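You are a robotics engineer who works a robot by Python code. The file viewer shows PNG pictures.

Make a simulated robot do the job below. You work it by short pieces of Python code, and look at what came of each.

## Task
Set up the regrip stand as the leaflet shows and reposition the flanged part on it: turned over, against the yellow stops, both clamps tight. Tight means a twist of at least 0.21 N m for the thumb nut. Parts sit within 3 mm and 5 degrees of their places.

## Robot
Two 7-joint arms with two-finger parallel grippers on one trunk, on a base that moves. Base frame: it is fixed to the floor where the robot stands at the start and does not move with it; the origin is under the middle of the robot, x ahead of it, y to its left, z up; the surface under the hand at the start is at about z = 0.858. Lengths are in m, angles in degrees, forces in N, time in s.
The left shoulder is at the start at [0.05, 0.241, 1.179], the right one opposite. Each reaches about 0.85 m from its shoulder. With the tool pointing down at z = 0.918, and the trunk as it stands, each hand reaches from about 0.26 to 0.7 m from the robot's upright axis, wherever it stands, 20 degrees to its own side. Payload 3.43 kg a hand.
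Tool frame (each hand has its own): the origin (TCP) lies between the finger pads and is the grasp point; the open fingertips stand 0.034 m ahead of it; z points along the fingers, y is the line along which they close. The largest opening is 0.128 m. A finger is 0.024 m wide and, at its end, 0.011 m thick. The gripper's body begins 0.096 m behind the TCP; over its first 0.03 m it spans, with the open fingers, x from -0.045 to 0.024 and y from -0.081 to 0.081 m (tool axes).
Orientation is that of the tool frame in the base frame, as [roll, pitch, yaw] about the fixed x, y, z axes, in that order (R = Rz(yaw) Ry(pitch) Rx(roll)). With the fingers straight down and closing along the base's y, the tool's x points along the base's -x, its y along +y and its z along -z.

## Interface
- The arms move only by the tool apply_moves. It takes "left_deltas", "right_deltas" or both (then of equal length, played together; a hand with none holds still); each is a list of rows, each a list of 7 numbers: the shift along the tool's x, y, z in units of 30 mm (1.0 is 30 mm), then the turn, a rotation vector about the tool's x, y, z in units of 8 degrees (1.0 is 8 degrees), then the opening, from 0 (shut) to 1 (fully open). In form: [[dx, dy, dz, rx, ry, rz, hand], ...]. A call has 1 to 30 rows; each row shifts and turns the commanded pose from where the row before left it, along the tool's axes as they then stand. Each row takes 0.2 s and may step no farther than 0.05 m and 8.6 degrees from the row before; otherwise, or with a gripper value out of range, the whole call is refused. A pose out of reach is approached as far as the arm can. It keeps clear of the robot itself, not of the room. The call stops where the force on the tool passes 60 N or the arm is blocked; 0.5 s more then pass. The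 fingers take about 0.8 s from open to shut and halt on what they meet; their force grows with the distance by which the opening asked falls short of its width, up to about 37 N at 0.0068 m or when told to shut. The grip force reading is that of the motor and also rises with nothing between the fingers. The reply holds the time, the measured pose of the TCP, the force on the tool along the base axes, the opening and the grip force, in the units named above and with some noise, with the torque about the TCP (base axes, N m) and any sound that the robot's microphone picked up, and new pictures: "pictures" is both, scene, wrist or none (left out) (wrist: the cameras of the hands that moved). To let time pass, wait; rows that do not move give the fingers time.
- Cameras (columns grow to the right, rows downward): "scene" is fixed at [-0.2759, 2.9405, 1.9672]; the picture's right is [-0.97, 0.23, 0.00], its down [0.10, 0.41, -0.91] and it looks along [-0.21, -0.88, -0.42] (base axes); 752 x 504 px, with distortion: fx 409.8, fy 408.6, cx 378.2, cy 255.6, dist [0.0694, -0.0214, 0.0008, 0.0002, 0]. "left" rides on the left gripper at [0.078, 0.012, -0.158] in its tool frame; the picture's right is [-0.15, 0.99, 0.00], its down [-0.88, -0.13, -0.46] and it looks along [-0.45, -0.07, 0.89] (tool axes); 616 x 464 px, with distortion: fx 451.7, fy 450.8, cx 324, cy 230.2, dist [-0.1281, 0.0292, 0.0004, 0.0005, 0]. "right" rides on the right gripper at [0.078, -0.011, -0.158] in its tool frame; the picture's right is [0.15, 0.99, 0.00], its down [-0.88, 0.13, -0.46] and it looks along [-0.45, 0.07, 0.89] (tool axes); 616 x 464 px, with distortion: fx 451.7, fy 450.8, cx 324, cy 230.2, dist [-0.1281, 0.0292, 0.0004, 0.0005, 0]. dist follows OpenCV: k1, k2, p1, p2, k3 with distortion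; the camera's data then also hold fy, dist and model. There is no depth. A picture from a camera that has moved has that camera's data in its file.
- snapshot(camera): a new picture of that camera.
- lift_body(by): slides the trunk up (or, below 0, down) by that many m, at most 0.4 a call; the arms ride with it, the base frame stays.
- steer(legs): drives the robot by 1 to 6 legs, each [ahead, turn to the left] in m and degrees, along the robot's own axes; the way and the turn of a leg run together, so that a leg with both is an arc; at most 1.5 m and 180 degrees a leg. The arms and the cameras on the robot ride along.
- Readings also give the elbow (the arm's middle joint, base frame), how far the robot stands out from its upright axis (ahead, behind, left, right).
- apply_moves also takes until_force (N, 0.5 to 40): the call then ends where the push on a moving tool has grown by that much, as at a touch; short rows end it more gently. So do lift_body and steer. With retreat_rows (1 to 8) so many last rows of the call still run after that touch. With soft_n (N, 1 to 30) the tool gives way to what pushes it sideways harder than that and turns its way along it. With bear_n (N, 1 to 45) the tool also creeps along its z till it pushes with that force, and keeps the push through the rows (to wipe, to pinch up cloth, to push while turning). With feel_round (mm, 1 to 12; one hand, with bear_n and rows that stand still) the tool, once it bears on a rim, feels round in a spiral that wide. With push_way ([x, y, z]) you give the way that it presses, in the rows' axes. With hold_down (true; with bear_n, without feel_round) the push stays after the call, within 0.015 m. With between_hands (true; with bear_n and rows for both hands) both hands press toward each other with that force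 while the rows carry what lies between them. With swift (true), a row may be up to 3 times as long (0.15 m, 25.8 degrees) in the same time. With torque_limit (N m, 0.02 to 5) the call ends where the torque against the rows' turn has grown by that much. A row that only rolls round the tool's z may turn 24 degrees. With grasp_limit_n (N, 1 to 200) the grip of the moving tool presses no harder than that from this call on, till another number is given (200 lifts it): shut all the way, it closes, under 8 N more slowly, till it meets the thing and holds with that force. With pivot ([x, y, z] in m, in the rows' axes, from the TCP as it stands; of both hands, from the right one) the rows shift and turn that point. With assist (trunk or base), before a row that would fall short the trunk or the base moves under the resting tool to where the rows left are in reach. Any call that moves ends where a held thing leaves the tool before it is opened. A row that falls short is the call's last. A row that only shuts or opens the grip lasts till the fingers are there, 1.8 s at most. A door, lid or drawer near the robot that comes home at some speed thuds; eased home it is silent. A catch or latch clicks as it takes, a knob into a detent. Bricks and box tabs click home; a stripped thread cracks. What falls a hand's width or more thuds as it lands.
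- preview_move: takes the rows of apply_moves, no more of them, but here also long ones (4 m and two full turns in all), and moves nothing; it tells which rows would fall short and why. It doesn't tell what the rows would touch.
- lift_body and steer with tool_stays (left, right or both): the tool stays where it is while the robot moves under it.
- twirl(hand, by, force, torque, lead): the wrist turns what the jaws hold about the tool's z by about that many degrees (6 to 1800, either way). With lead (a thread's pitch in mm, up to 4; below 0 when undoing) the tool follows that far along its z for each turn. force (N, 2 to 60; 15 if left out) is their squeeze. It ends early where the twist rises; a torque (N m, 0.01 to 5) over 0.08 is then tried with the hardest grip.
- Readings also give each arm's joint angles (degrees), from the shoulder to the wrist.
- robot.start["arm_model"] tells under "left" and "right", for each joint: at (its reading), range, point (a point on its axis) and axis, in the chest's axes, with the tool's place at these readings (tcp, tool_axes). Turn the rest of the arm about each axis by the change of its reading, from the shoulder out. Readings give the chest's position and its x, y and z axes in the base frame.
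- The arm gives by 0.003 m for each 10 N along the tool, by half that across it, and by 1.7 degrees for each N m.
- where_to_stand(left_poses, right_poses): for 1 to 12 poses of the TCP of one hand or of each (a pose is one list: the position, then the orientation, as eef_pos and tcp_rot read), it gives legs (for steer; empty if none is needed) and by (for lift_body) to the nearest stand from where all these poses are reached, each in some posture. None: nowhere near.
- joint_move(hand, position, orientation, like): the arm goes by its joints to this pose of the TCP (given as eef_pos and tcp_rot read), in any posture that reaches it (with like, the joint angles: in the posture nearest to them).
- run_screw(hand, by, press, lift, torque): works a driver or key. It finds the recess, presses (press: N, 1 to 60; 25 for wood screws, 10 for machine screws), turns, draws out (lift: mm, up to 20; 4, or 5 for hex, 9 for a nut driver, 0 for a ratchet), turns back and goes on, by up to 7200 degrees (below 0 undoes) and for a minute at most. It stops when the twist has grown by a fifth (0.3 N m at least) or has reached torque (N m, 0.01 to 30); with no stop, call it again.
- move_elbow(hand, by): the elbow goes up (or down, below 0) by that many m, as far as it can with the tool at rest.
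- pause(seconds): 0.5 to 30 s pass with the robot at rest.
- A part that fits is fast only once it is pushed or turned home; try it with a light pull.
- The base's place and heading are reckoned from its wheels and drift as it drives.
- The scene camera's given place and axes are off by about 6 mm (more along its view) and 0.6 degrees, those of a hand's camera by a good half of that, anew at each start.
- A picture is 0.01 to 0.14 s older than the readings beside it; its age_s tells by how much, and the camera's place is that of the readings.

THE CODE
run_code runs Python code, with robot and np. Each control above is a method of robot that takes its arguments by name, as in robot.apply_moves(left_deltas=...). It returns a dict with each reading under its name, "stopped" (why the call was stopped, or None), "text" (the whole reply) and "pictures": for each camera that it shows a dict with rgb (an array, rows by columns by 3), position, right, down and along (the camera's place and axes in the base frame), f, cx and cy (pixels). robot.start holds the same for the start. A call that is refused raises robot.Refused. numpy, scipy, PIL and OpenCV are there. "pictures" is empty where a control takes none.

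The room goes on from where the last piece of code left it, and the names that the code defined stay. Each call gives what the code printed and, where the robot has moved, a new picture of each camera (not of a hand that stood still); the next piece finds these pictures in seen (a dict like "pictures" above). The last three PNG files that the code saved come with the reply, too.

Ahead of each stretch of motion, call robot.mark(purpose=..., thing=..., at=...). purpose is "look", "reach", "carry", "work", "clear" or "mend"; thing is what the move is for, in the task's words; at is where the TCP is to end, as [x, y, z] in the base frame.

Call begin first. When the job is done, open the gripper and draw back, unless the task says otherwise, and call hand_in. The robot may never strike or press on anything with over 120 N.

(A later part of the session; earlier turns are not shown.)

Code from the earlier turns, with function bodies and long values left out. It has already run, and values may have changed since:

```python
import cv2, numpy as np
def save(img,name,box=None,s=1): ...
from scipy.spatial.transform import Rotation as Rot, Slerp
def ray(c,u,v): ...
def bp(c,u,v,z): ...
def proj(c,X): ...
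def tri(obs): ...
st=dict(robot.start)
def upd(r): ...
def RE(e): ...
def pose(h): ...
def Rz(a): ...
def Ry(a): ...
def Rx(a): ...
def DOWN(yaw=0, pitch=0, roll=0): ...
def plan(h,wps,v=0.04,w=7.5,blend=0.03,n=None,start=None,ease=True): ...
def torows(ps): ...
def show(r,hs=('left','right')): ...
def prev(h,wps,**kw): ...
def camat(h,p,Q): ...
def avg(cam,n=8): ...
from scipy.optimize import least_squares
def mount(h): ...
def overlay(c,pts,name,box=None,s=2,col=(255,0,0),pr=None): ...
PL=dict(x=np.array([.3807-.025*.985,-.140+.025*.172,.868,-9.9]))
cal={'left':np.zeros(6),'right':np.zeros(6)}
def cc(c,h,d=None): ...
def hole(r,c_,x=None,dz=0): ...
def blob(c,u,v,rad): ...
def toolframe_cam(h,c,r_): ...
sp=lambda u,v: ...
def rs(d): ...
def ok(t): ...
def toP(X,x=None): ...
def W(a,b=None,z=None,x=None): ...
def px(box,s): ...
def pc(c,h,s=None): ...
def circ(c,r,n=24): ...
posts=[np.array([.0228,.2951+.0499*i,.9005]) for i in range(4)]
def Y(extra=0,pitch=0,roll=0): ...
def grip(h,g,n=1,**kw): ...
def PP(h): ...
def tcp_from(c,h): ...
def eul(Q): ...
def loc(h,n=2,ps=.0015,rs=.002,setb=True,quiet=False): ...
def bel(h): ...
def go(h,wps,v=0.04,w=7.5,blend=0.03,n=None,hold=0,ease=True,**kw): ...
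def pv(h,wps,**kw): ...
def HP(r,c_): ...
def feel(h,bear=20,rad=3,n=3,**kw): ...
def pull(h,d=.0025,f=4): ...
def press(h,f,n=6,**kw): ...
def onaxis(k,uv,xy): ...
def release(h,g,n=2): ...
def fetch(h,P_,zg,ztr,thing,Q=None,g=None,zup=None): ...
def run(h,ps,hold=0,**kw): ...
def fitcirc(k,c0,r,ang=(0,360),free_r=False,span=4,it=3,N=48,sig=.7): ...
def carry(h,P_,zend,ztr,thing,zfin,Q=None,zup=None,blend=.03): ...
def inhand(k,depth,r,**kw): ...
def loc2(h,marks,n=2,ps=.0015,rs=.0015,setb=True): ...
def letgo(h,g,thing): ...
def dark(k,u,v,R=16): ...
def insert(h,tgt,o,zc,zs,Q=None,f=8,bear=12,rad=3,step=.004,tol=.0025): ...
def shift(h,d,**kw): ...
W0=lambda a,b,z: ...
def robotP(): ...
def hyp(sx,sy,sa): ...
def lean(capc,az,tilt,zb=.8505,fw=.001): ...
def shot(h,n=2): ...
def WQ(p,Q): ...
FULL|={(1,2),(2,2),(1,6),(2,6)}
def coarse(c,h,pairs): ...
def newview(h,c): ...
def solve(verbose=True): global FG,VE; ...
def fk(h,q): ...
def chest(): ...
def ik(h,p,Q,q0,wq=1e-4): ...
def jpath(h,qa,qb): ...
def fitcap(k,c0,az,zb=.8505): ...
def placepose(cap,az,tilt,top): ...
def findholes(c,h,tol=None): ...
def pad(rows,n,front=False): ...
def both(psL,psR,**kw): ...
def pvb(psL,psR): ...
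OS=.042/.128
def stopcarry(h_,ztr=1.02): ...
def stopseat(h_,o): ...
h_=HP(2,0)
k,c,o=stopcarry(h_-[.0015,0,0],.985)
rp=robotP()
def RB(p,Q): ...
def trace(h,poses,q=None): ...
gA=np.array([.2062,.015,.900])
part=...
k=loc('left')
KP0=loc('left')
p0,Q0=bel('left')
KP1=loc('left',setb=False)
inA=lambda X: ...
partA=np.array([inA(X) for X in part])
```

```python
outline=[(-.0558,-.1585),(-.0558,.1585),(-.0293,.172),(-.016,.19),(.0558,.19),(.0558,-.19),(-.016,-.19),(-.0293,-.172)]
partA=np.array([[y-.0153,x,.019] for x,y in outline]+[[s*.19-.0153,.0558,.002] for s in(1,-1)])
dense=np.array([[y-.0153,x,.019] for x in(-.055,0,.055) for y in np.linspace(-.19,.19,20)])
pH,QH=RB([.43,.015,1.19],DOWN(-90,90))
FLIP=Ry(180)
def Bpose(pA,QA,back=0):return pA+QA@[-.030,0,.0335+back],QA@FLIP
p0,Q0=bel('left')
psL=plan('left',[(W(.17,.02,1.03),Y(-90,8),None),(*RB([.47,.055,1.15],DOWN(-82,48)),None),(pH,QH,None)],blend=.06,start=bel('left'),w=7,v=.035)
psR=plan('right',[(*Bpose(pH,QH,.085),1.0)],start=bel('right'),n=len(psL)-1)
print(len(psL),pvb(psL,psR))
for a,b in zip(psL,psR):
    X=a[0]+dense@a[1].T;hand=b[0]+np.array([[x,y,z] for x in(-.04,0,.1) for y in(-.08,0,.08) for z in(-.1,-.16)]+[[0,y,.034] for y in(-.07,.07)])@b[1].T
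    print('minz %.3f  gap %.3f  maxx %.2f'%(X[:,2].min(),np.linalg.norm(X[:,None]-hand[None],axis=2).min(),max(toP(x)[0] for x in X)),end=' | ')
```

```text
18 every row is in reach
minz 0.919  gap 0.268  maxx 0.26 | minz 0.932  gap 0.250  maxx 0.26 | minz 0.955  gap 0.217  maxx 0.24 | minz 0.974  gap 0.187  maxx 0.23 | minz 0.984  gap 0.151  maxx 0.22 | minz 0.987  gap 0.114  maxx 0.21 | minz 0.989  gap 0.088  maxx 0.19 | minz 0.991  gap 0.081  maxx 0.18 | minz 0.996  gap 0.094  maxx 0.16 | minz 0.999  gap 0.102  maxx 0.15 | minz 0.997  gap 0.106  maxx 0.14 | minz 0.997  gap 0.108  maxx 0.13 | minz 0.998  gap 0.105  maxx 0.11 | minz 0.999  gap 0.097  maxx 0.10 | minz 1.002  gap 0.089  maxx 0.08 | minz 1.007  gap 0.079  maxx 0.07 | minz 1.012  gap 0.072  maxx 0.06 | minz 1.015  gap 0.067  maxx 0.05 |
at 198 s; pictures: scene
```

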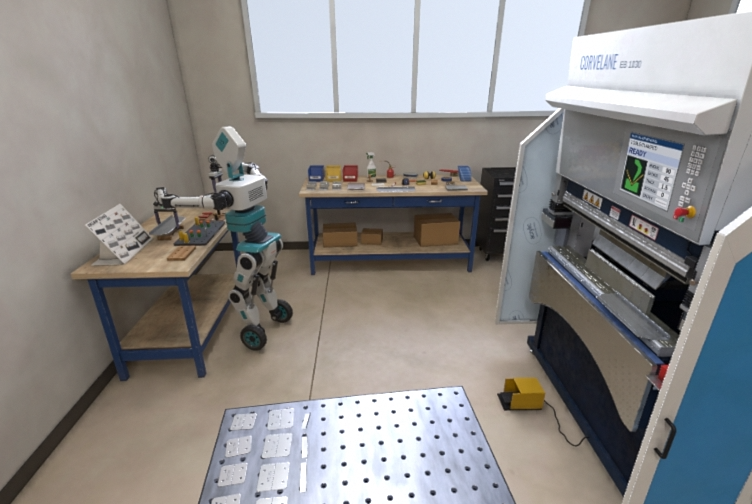

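```python
psL=plan('left',[(W(.17,.02,1.03),Y(-90,8),None),(*RB([.47,.055,1.15],DOWN(-82,48)),None),(pH,QH,None)],blend=.06,start=bel('left'),w=7,v=.035,n=19)
psR=plan('right',[(*Bpose(pH,QH,.085),1.0)],start=bel('right'),n=19)
r=both(psL,psR)
kR=shot('right');kL=shot('left')
print('B in A',kL['Q'].T@(kR['tcp']-kL['tcp']),Rot.from_matrix((kL['Q']@FLIP).T@kR['Q']).as_rotvec(degrees=True))
edge=np.array([[x,y,z] for x in np.linspace(-.17,.14,14) for y,z in((-.0558,.0195),(.0558,.0185))]+[[sx*.012,sy*.0565,.034] for sx in(-1,1) for sy in(-1,1)])
overlay(kR,kL['tcp']+np.r_[edge,partA]@kL['Q'].T,'a.png',None,2)
```

```text
t 202.2 stopped: None
  left [0.3697, -0.1914, 1.1904] [72.3, 89.8, -48.9] F [0.0, -0.2, -4.9] T [0.11, 0.0, -0.03] w 0.1109 gf 36.5 q [57.2, 45.3, -46.0, 110.7, 135.0, -43.6, -52.6]
  right [0.3099, -0.2907, 1.2163] [-166.4, -89.6, 45.0] F [0.7, 0.1, -0.3] T [-0.01, -0.02, 0.04] w 0.128 gf 0.1 q [86.7, 67.9, -79.0, 108.1, -5.8, 49.6, -79.4]
  > left joints allow a turn about the tool's z of: [130.0, -240.0]
  > right joints allow a turn about the tool's z of: [280.0, -140.0]
B in A [-0.0271 -0.0021  0.1159] [-0.5201 -0.3652  0.2238]
at 202 s; pictures: scene, right, left, a.png
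```

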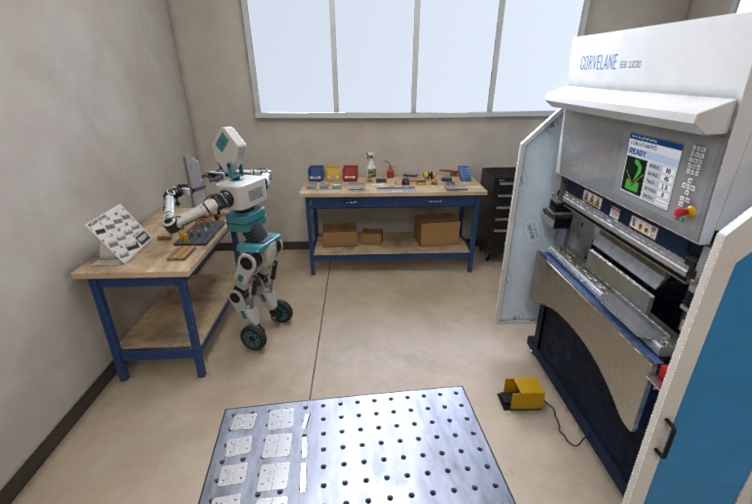

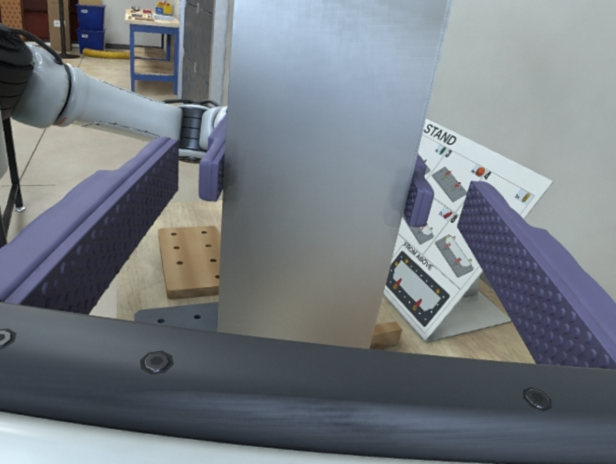

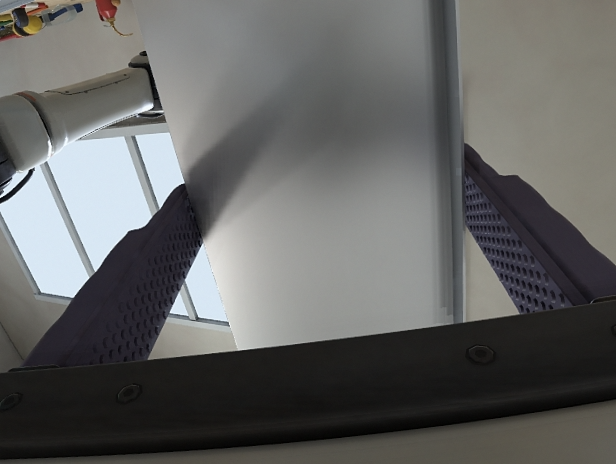

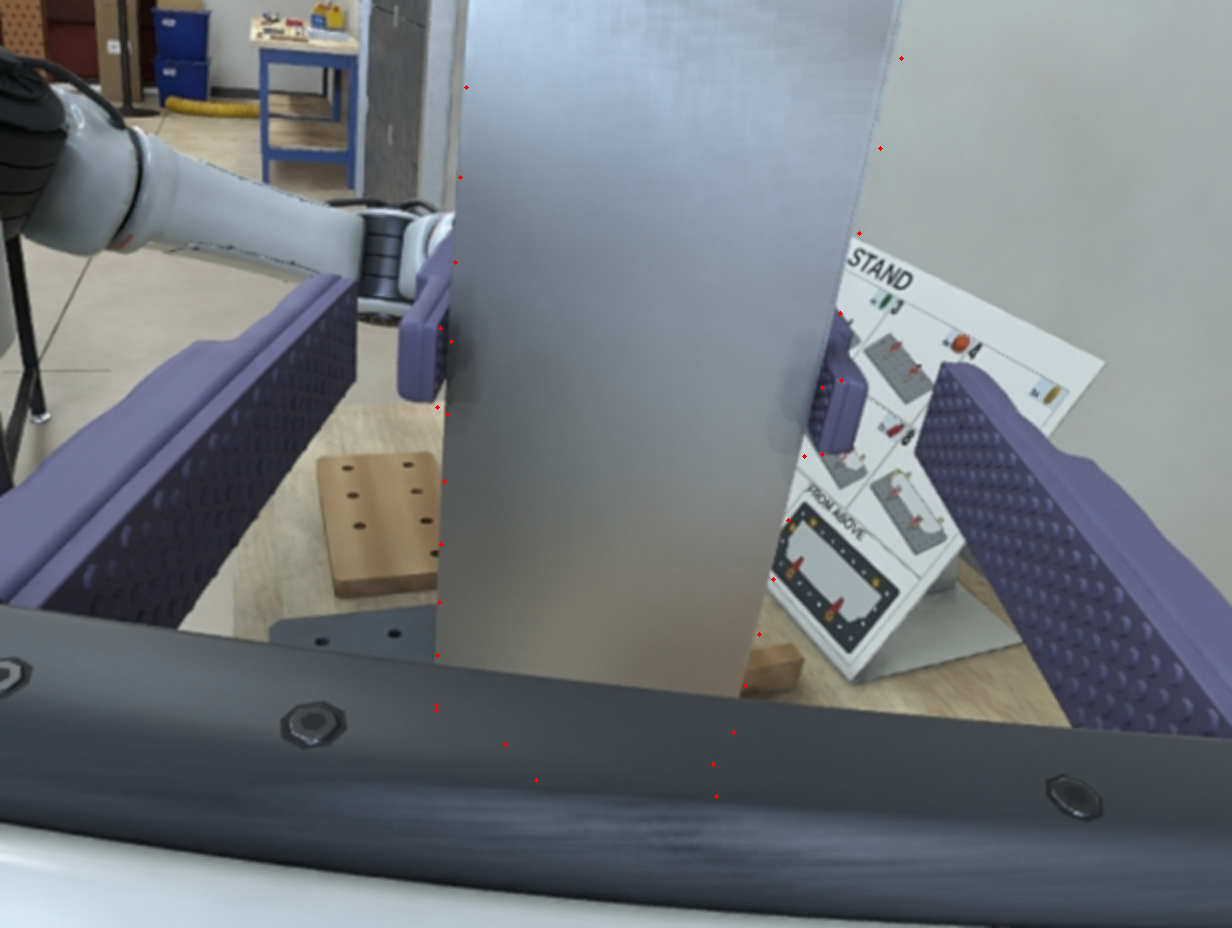

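```python
tipsA=np.array([[sx*.0116,sy*.0565,.034] for sx in(-1,1) for sy in(-1,1)])
overlay(kR,kL['tcp']+tipsA@kL['Q'].T,'a.png',(185,135,245,215),12)
overlay(kR,kL['tcp']+tipsA@kL['Q'].T,'b.png',(385,160,445,240),12)
print(proj(kR,kL['tcp']+tipsA@kL['Q'].T))
```

```text
[[219.9394 164.5724]
 [420.2219 190.4799]
 [218.2064 202.6771]
 [410.9067 226.3779]]
at 202 s; pictures: a.png, b.png
```

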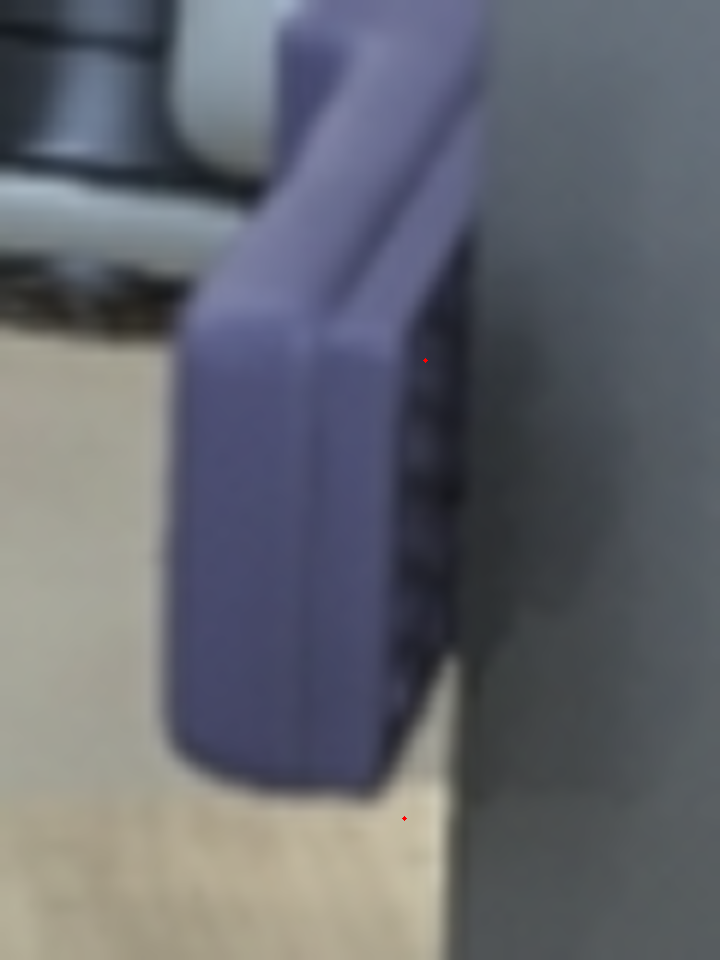

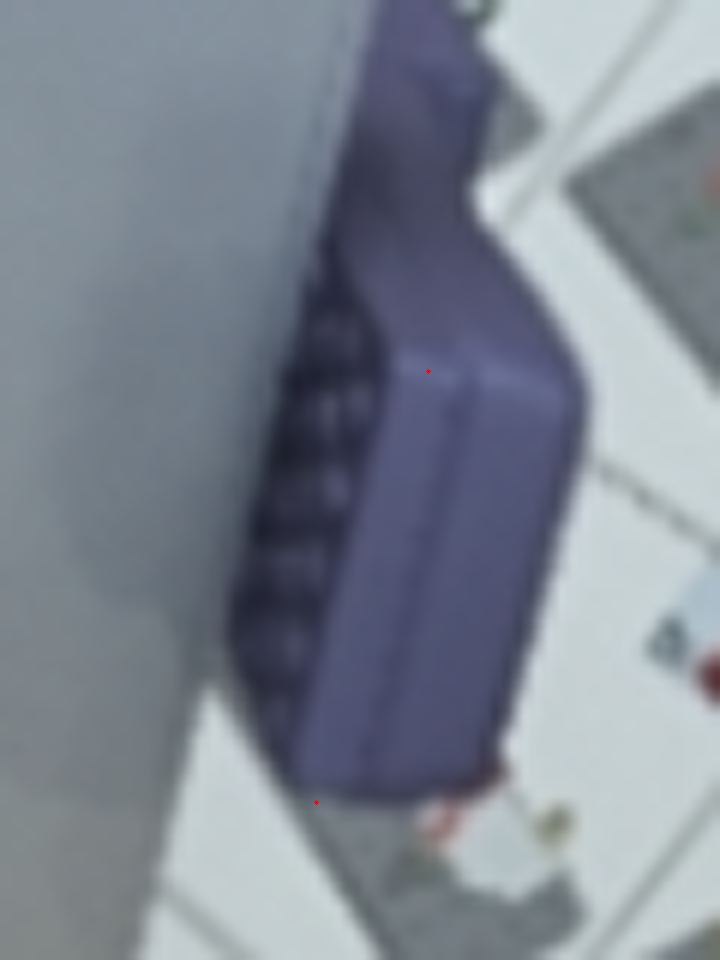

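```python
QA=Rz(PL['x'][3])@kL['Q'];p0,Q0=bel('right')
dQ=(kL['Q']@FLIP)@kR['Q'].T;M=Rz(PL['x'][3]);Q1=M@dQ@M.T@Q0
p1=p0+QA@[-.005,.0008,-.0824]
robot.mark(purpose='reach',thing='flanged part',at=p1.tolist())
r=go('right',[(p0+QA@[-.005,.0008,-.035],Q1,None),(p1,None,None)],v=.02)
kR=shot('right');kL=shot('left')
print('B in A',kL['Q'].T@(kR['tcp']-kL['tcp']),Rot.from_matrix((kL['Q']@FLIP).T@kR['Q']).as_rotvec(degrees=True))
overlay(kR,kL['tcp']+np.r_[edge,partA]@kL['Q'].T,'a.png',None,2)
save(kL['rgb'],'b.png',None,2)
```

```text
t 203.8 stopped: None
  right [0.3545, -0.2197, 1.2215] [25.4, -89.6, -146.4] F [-0.1, -0.3, 0.7] T [0.01, 0.0, -0.03] w 0.128 gf 0.0 q [87.2, 56.6, -79.1, 110.3, -9.4, 36.8, -76.3]
  > right joints allow a turn about the tool's z of: [290.0, -140.0]
  read(plate) [-0.0055 -0.0951  1.2215]
B in A [-0.0329  0.0002  0.0327] [-0.1315  0.2549 -0.0187]
at 204 s; pictures: scene, right, left, a.png, b.png
```

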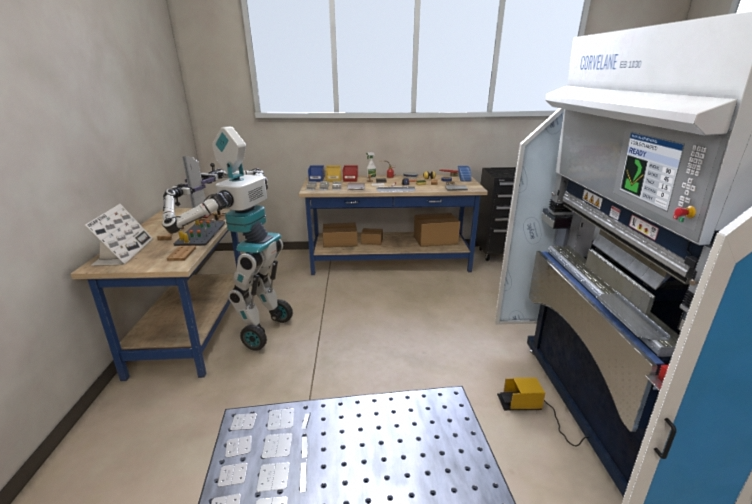

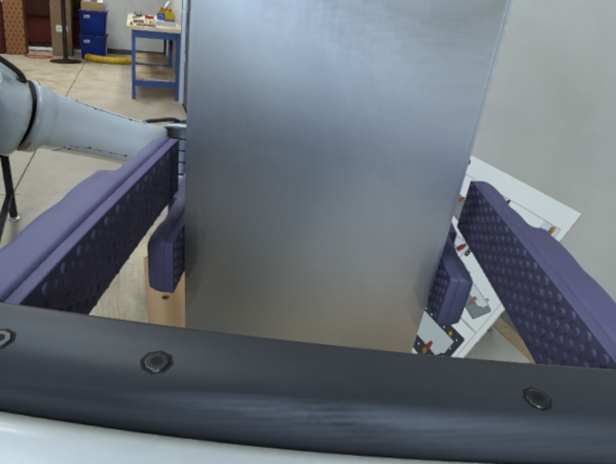

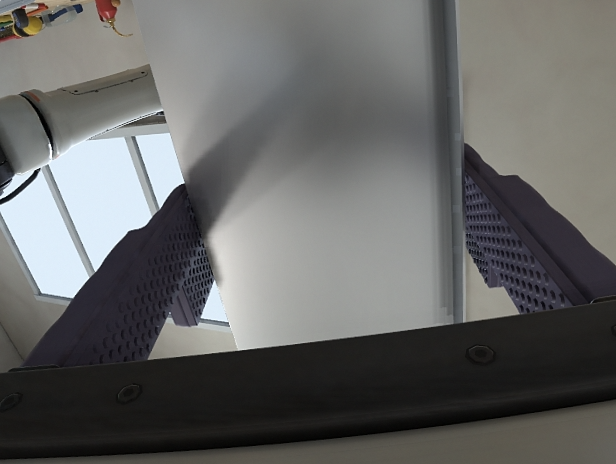

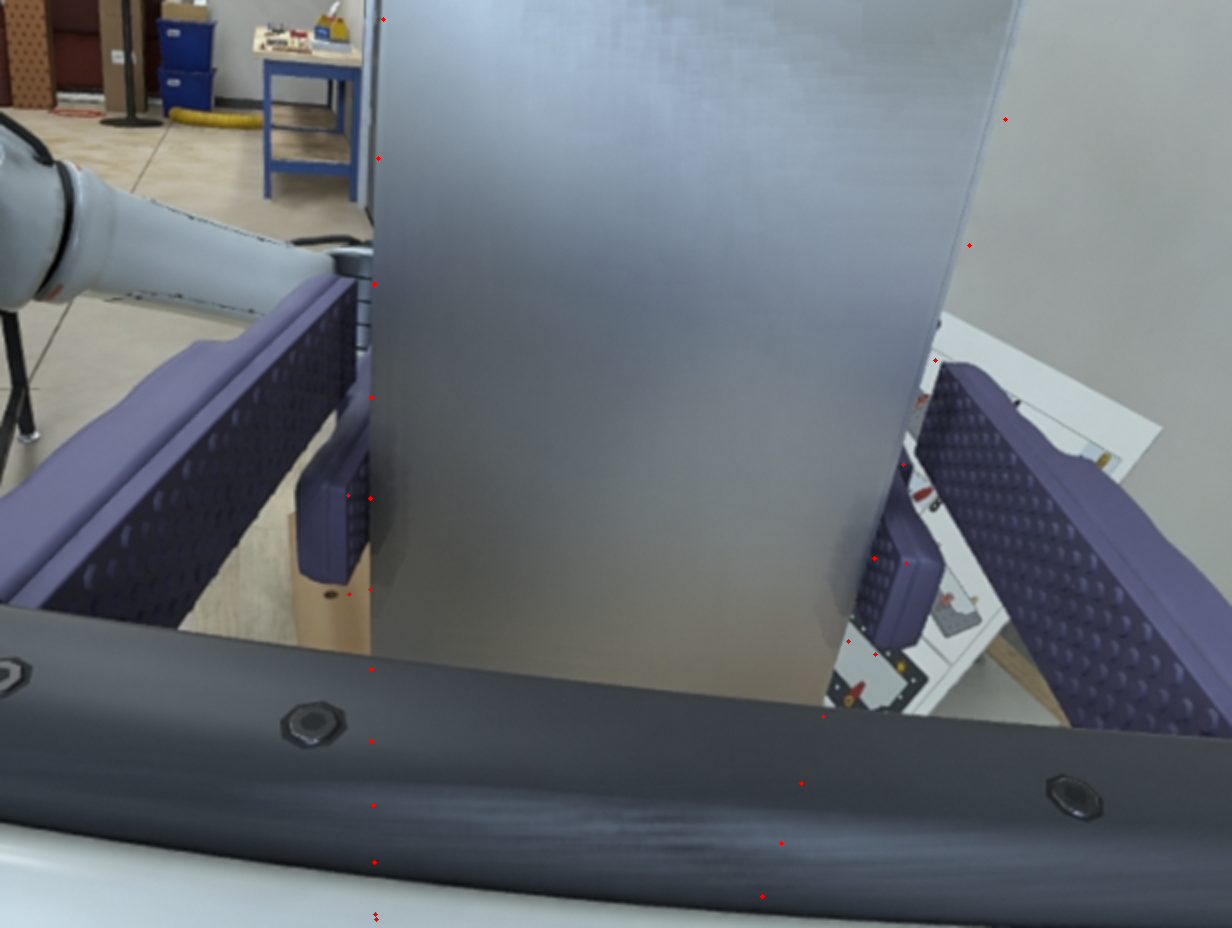

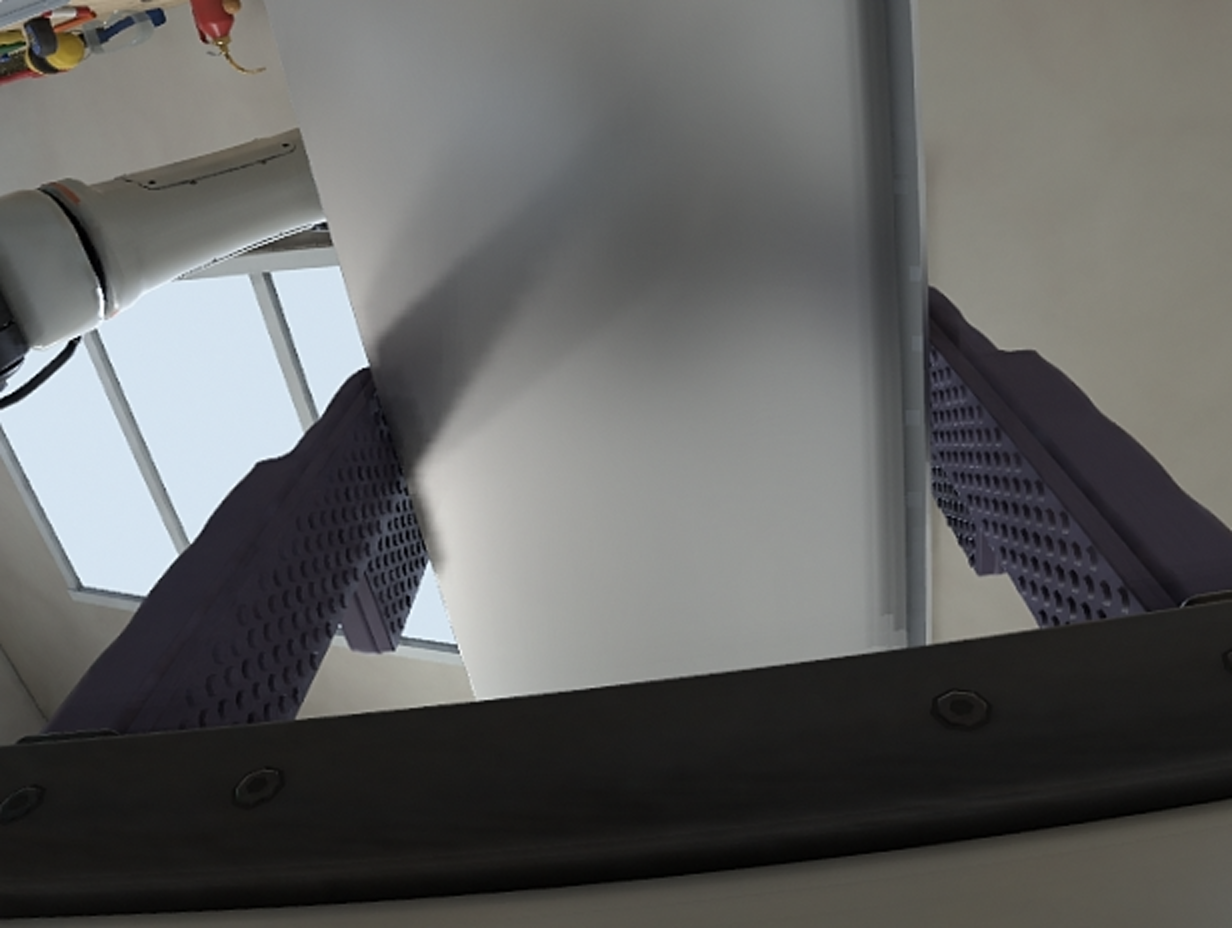

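```python
r=grip('right',0);show(r,('left',))
assert .108<r['right_grip_width']<.114 and r['right_finger_force']>30
kR=shot('right');kL=shot('left');BinA=kL['Q'].T@(kR['tcp']-kL['tcp']);print(BinA)
robot.mark(purpose='clear',thing='flanged part',at=W(.02,.38,1.08).tolist())
r=grip('left',1.0);show(r,('right',))
kR2=shot('right')
save(np.hstack([kR['rgb'],kR2['rgb']]),'a.png',None,1.3)
```

```text
t 205.3 stopped: None
  right [0.3542, -0.2192, 1.2216] [13.1, -89.6, -133.8] F [-2.0, 2.4, 0.0] T [-0.01, 0.01, 0.03] w 0.1108 gf 36.7 q [89.0, 56.7, -81.1, 110.3, -7.6, 36.9, -77.6]
  > right joints allow a turn about the tool's z of: [290.0, -140.0]
t 205.3 stopped: None
  left [0.3701, -0.1915, 1.1907] [77.6, 89.8, -43.3] F [1.7, -0.6, -4.0] T [0.15, 0.07, 0.06] w 0.1109 gf 36.4 q [57.5, 45.3, -46.1, 110.7, 135.0, -43.6, -52.2]
  > right joints allow a turn about the tool's z of: [290.0, -140.0]
[-0.0316 -0.0015  0.0315]
t 206.1 stopped: None
  left [0.3707, -0.1915, 1.1905] [59.4, 90.0, -62.1] F [0.2, 0.6, -0.6] T [0.01, 0.01, -0.01] w 0.1276 gf 0.0 q [57.5, 45.0, -46.0, 110.3, 135.3, -44.1, -52.5]
  > left joints allow a turn about the tool's z of: [130.0, -240.0]
t 206.1 stopped: None
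  right [0.3559, -0.2212, 1.2215] [-7.3, -89.8, -113.8] F [0.0, -0.3, -0.7] T [-0.04, 0.08, 0.0] w 0.1108 gf 37.4 q [89.1, 56.7, -81.2, 110.2, -7.7, 36.9, -77.4]
  > left joints allow a turn about the tool's z of: [130.0, -240.0]
at 206 s; pictures: scene, right, left, a.png
```

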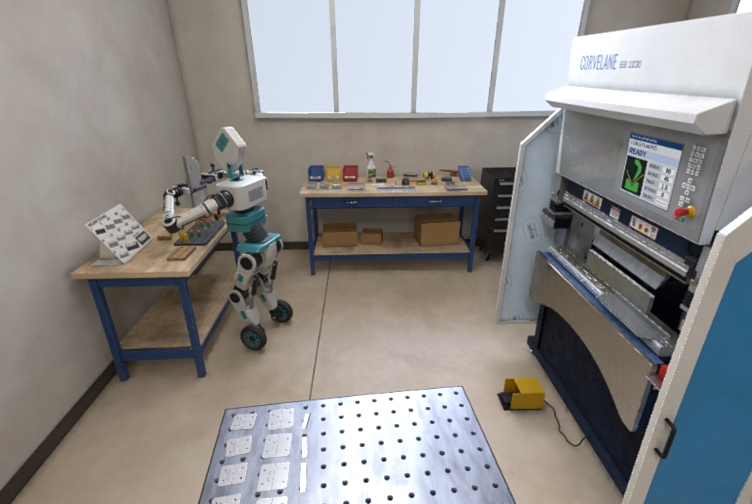

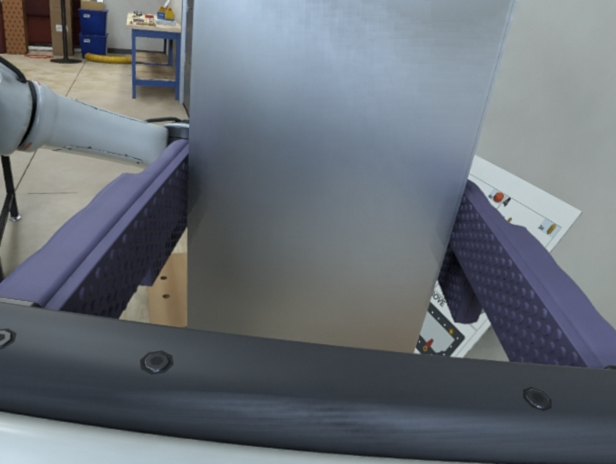

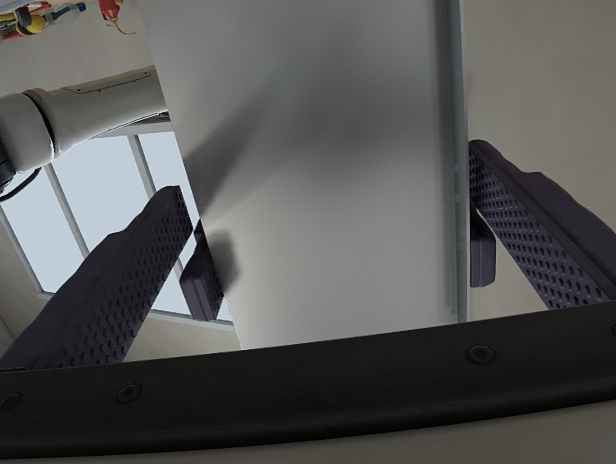

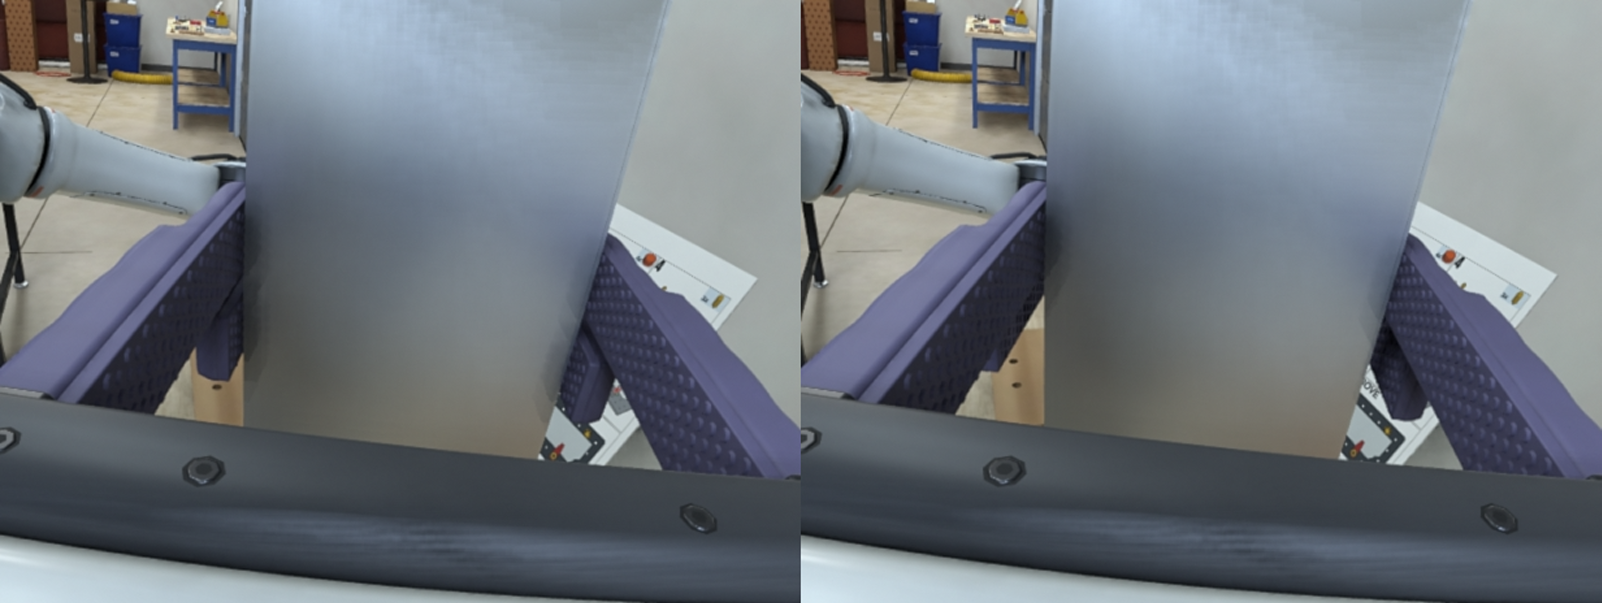

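```python
denseB=np.array([[y-.0155,x,z] for x,z in((-.055,.013),(0,.013),(.055,.013),(.055,.031)) for y in np.linspace(-.19,.19,20)])
pl0,Ql0=bel('left');pr0,Qr0=bel('right')
psL=plan('left',[(pl0-Ql0[:,2]*.075,None,None),(*RB([.41,.30,1.15],DOWN(-45,45)),None),(*WQ([.085,.35,1.06],DOWN(0)),None)],blend=.04,start=bel('left'),v=.042,w=8)
psR=plan('right',[(*RB([.42,.02,1.16],DOWN(-80,-45)),None),(*WQ([.002,.006,1.04],DOWN(-90,-8)),None),(*WQ([.002,.007,.985],DOWN(-90)),None),(*WQ([.002,.007,.965],DOWN(-90)),None)],blend=.05,start=bel('right'),v=.032,w=7)
psR=[psR[0]]*6+psR
print(len(psL),len(psR),pvb(psL,psR),np.abs(np.linalg.norm(np.array(torows(psL))[:,3:6],axis=1)).max())
for i,b in enumerate(psR):
    a=psL[min(i,len(psL)-1)]
    X=b[0]+denseB@b[1].T;hand=a[0]+np.array([[x,y,z] for x in(-.04,0,.1) for y in(-.08,0,.08) for z in(-.1,-.16,-.22)]+[[0,y,z] for y in(-.075,.075) for z in(.034,0,-.05)])@a[1].T
    print('%d z%.3f gap%.3f'%(i,X[:,2].min(),np.linalg.norm(X[:,None]-hand[None],axis=2).min()),end=' | ')
```

```text
22 23 every row is in reach 0.9881768703246322
0 z1.020 gap0.022 | 1 z1.020 gap0.023 | 2 z1.020 gap0.037 | 3 z1.020 gap0.070 | 4 z1.020 gap0.100 | 5 z1.020 gap0.121 | 6 z1.020 gap0.141 | 7 z1.013 gap0.164 | 8 z1.003 gap0.186 | 9 z0.996 gap0.204 | 10 z0.991 gap0.212 | 11 z0.986 gap0.186 | 12 z0.983 gap0.163 | 13 z0.982 gap0.144 | 14 z0.983 gap0.124 | 15 z0.984 gap0.112 | 16 z0.981 gap0.097 | 17 z0.980 gap0.079 | 18 z0.979 gap0.072 | 19 z0.975 gap0.081 | 20 z0.962 gap0.098 | 21 z0.945 gap0.116 | 22 z0.934 gap0.122 |
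at 206 s; pictures: scene
```

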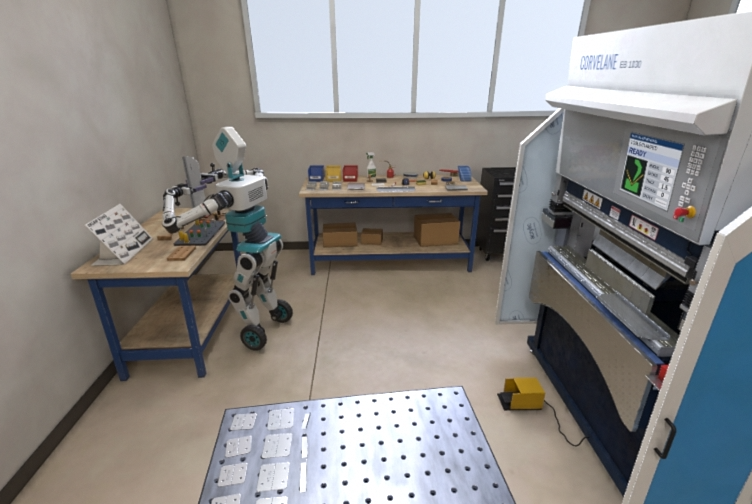

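```python
psR=plan('right',[(*RB([.42,.02,1.16],DOWN(-80,-45)),None),(*WQ([.002,.006,1.04],DOWN(-90,-8)),None),(*WQ([.002,.007,.99],DOWN(-90)),None),(*WQ([.002,.007,.970],DOWN(-90)),None)],blend=.05,start=bel('right'),v=.032,w=7)
psR=[psR[0]]*6+psR
robot.mark(purpose='carry',thing='flanged part',at=W(.0065,.0125,.925).tolist())
r=both(psL,psR)
kR=loc('right');kL=loc('left')
outB=np.array([[y-.0155,x,.013] for x,y in outline]+[[y-.0155,x,.013] for x in(-.0558,.0558) for y in np.linspace(-.14,.14,15)])
overlay(kR,kR['tcp']+outB@kR['Q'].T,'a.png',None,2)
overlay(kL,kR['tcp']+outB@kR['Q'].T,'b.png',None,2)
```

```text
t 211.0 stopped: None
  left [0.5185, 0.2034, 1.059] [-179.5, 0.2, 170.0] F [0.0, -0.3, -0.6] T [0.01, 0.01, 0.0] w 0.1276 gf 0.0 q [59.9, 80.9, -34.6, 112.6, 96.1, -114.8, 51.6]
  right [0.3783, -0.1215, 0.9659] [-179.9, -0.2, 79.6] F [0.1, -0.4, 0.0] T [0.07, 0.03, 0.02] w 0.1108 gf 37.1 q [121.1, -7.0, -120.8, 86.8, -52.2, 62.3, -34.9]
  > left joints allow a turn about the tool's z of: [220.0, -120.0]
  > right joints allow a turn about the tool's z of: [60.0, -140.0]
right holes 0 e [0. 0. 0. 0. 0. 0.] 
  tcp(plate) [0.0008 0.008  0.9649] [-179.89   -0.24   89.22] cam-read [0.0008 0.008  0.9649] bel [0.002 0.007 0.97 ]
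left holes 1 e [0. 0. 0. 0. 0. 0.] 
  tcp(plate) [0.0853 0.3514 1.059 ] [-179.55    0.07  179.78] cam-read [0.0853 0.3514 1.059 ] bel [0.085 0.35  1.06 ]
at 211 s; pictures: scene, right, left, a.png, b.png
```

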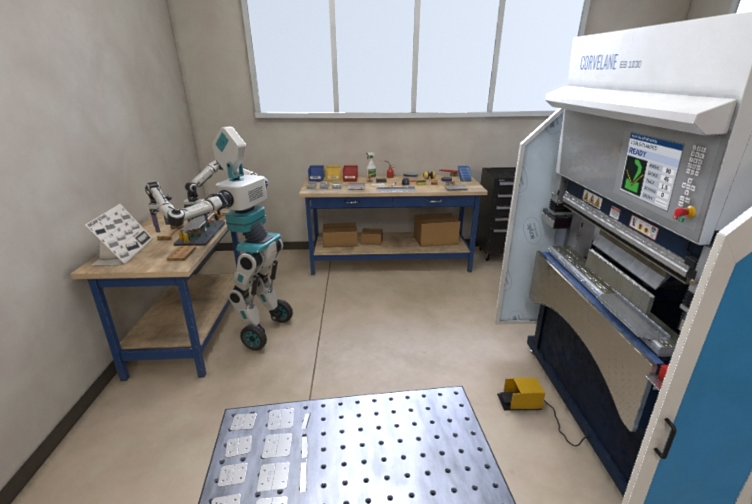

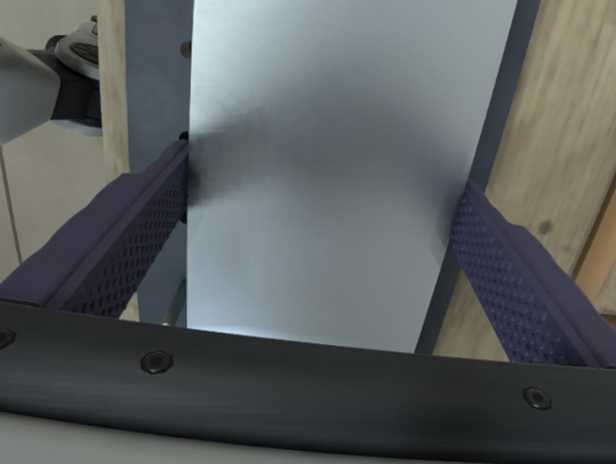

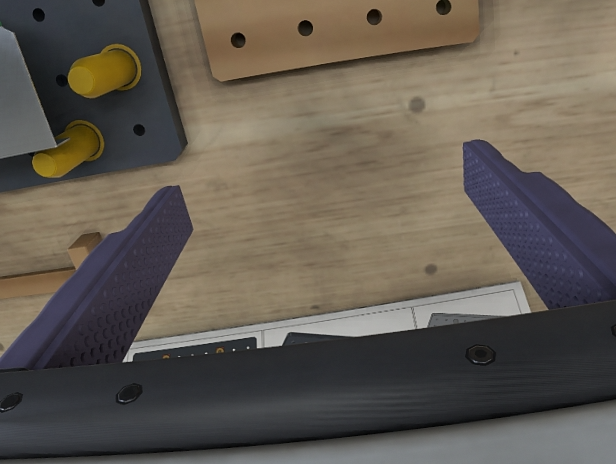

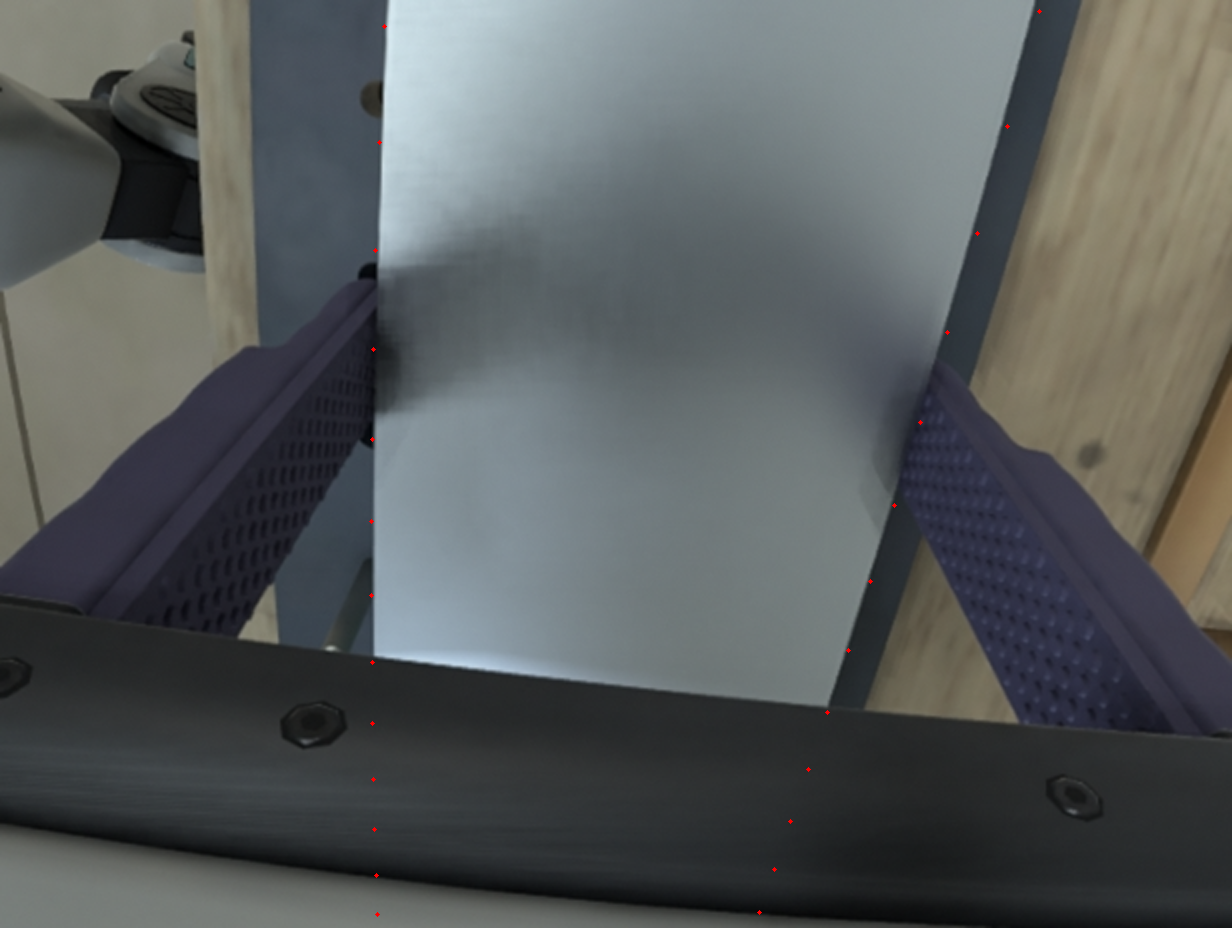

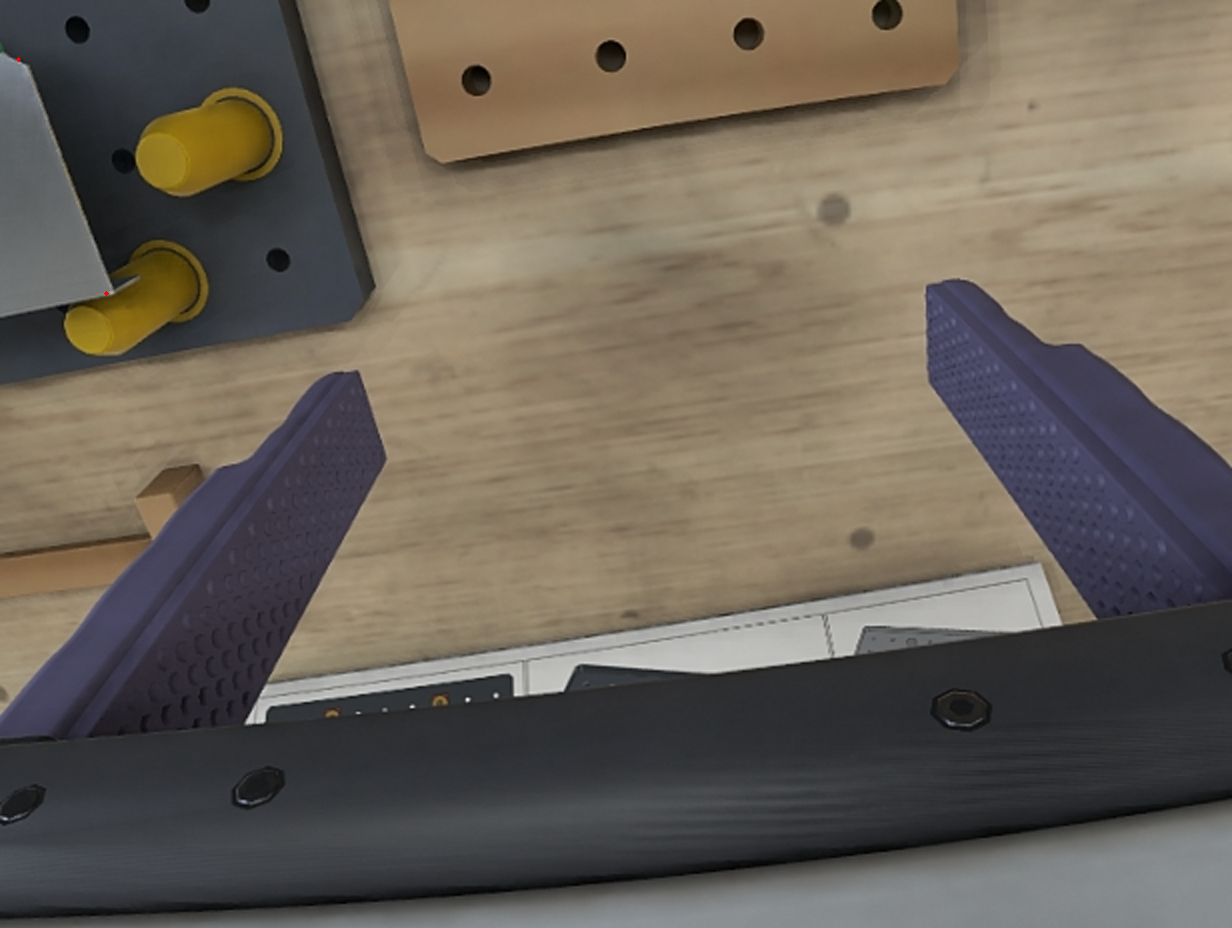

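```python
def locpts(h,pts,n=2,ps=.0015,rs=.002,dark_r=None):
    "register on hand-picked dark holes: pts = [(plate point)]"
    k=shot(h,n);c=k['raw'];X=[];U=[]
    for m in pts:
        u,v=proj(k,np.array(m))[0];cu=proj(k,np.array(circ(m,.0052,12)));rad=np.sqrt(cv2.contourArea(cu.astype(np.float32))*1.047/np.pi)
        cf,_,er,ng=fitcirc(k,m,.0052,span=3.5,it=4,N=24)
        if er<.35 and ng>=18:X.append(W(m));U.append(proj(k,cf)[0])
    X=np.array(X);U=np.array(U)
    s=least_squares(lambda e:np.r_[((proj(cc(c,h,cal[h]+e),X)-U)/.4).ravel(),e/np.r_[[ps]*3,[rs]*3]],np.zeros(6),x_scale=.001,loss='soft_l1',f_scale=1.5);e=s.x
    print('n',len(X),'res',(s.fun[:-6]*.4).round(1),'e',e)
    k2_=cc(c,h,cal[h]+e);x=PL['x'];R_=Rz(-x[3]);k2_['position']=R_@(k2_['position']-[x[0],x[1],0])
    for n_ in('right','down','along'):k2_[n_]=R_@k2_[n_]
    k2_['raw']=c;return k2_
marksL=[HP(1,1),HP(3,0)]+[np.array([q[0],q[1],.868]) for q in posts[:3]]
kL=locpts('left',marksL)
tops=[[.025,.2,.9275],[.075,.15,.9275]]
overlay(kL,list(kR['tcp']+outB@kR['Q'].T)+sum([circ(q,.0092) for q in tops],[]),'a.png',(0,0,150,200),7)
zt=kR['tcp'][2]-.013
print(bp(kL,56,146,zt),bp(kL,14,32,zt),kR['tcp']+outB[3:5]@kR['Q'].T)
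```

```text
n 1 res [-0.1 -0. ] e [-0.0016 -0.     -0.0003  0.0001 -0.0008 -0.0003]
[0.059  0.1818 0.9519] [-0.0113  0.1829  0.9519] [[-0.0128  0.1828  0.9527]
 [ 0.059   0.1818  0.9526]]
at 211 s; pictures: a.png
```

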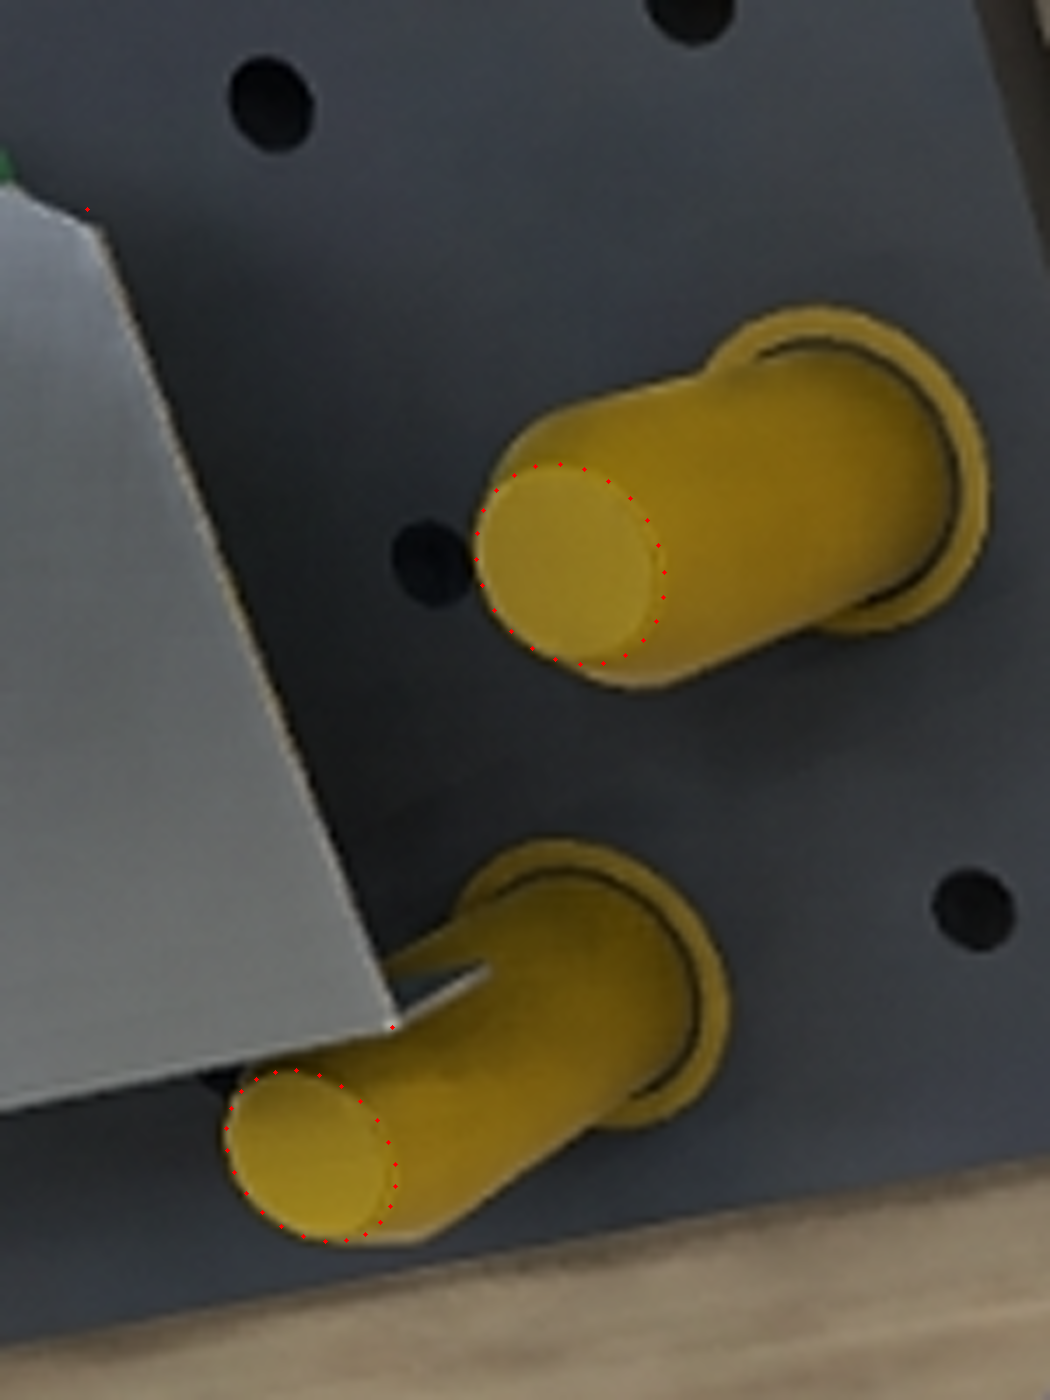

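```python
r=go('right',[(W(.0028,.009,.945),Y(-90),None),(W(.0035,.010,.9285),None,None)],v=.014,hold=2)
kR=shot('right');kL=shot('left');print(kR['tcp'],eul(kR['Q']))
def regL():
    k=shot('left');c=k['raw'];X=[];U=[]
    for m in marksL:
        cu=proj(k,np.array(circ(m,.0052,12)));rad=np.sqrt(cv2.contourArea(cu.astype(np.float32))*1.047/np.pi);u,v=proj(k,m)[0]
        g=k['rgb'].astype(float).mean(2);R=int(rad*1.7)+1;iu,iv=int(round(u)),int(round(v))
        if iv-R<0 or iu-R<0:continue
        u,v=dark(k,u,v,R);X.append(W(m));U.append((u,v))
    X=np.array(X);U=np.array(U);h='left'
    s=least_squares(lambda e:np.r_[((proj(cc(c,h,cal[h]+e),X)-U)/.4).ravel(),e/np.r_[[.0015]*3,[.002]*3]],np.zeros(6),x_scale=.001,loss='soft_l1');e=s.x
    print('n',len(X),'res',(s.fun[:-6]*.4).round(1))
    k2_=cc(c,h,cal[h]+e);x=PL['x'];R_=Rz(-x[3]);k2_['position']=R_@(k2_['position']-[x[0],x[1],0])
    for n_ in('right','down','along'):k2_[n_]=R_@k2_[n_]
    return k2_
kL=regL()
goal=[[.062,.187,.912],[-.0085,.187,.912]]+[[.062,y,.912] for y in np.linspace(.10,.18,9)]+[[x,.187,.912] for x in np.linspace(0,.05,6)]
overlay(kL,goal+sum([circ(q,.0092) for q in tops],[]),'a.png',(0,0,150,200),7)
```

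```text
t 212.9 stopped: None
  right [0.383, -0.1184, 0.9299] [179.9, 0.3, 80.2] F [-0.3, 0.5, 0.0] T [0.09, 0.03, -0.04] w 0.1108 gf 37.0 q [117.6, -9.3, -123.3, 85.7, -55.0, 59.4, -34.3]
  > right joints allow a turn about the tool's z of: [50.0, -140.0]
  read(plate) [0.0053 0.0095 0.9299]
[0.0049 0.0099 0.9303] [179.899    0.3829  90.12  ]
n 5 res [-0.  -0.2  0.   0.1  0.2  0.1 -0.2 -0.  -0.1  0.1]
at 213 s; pictures: scene, right, a.png
```

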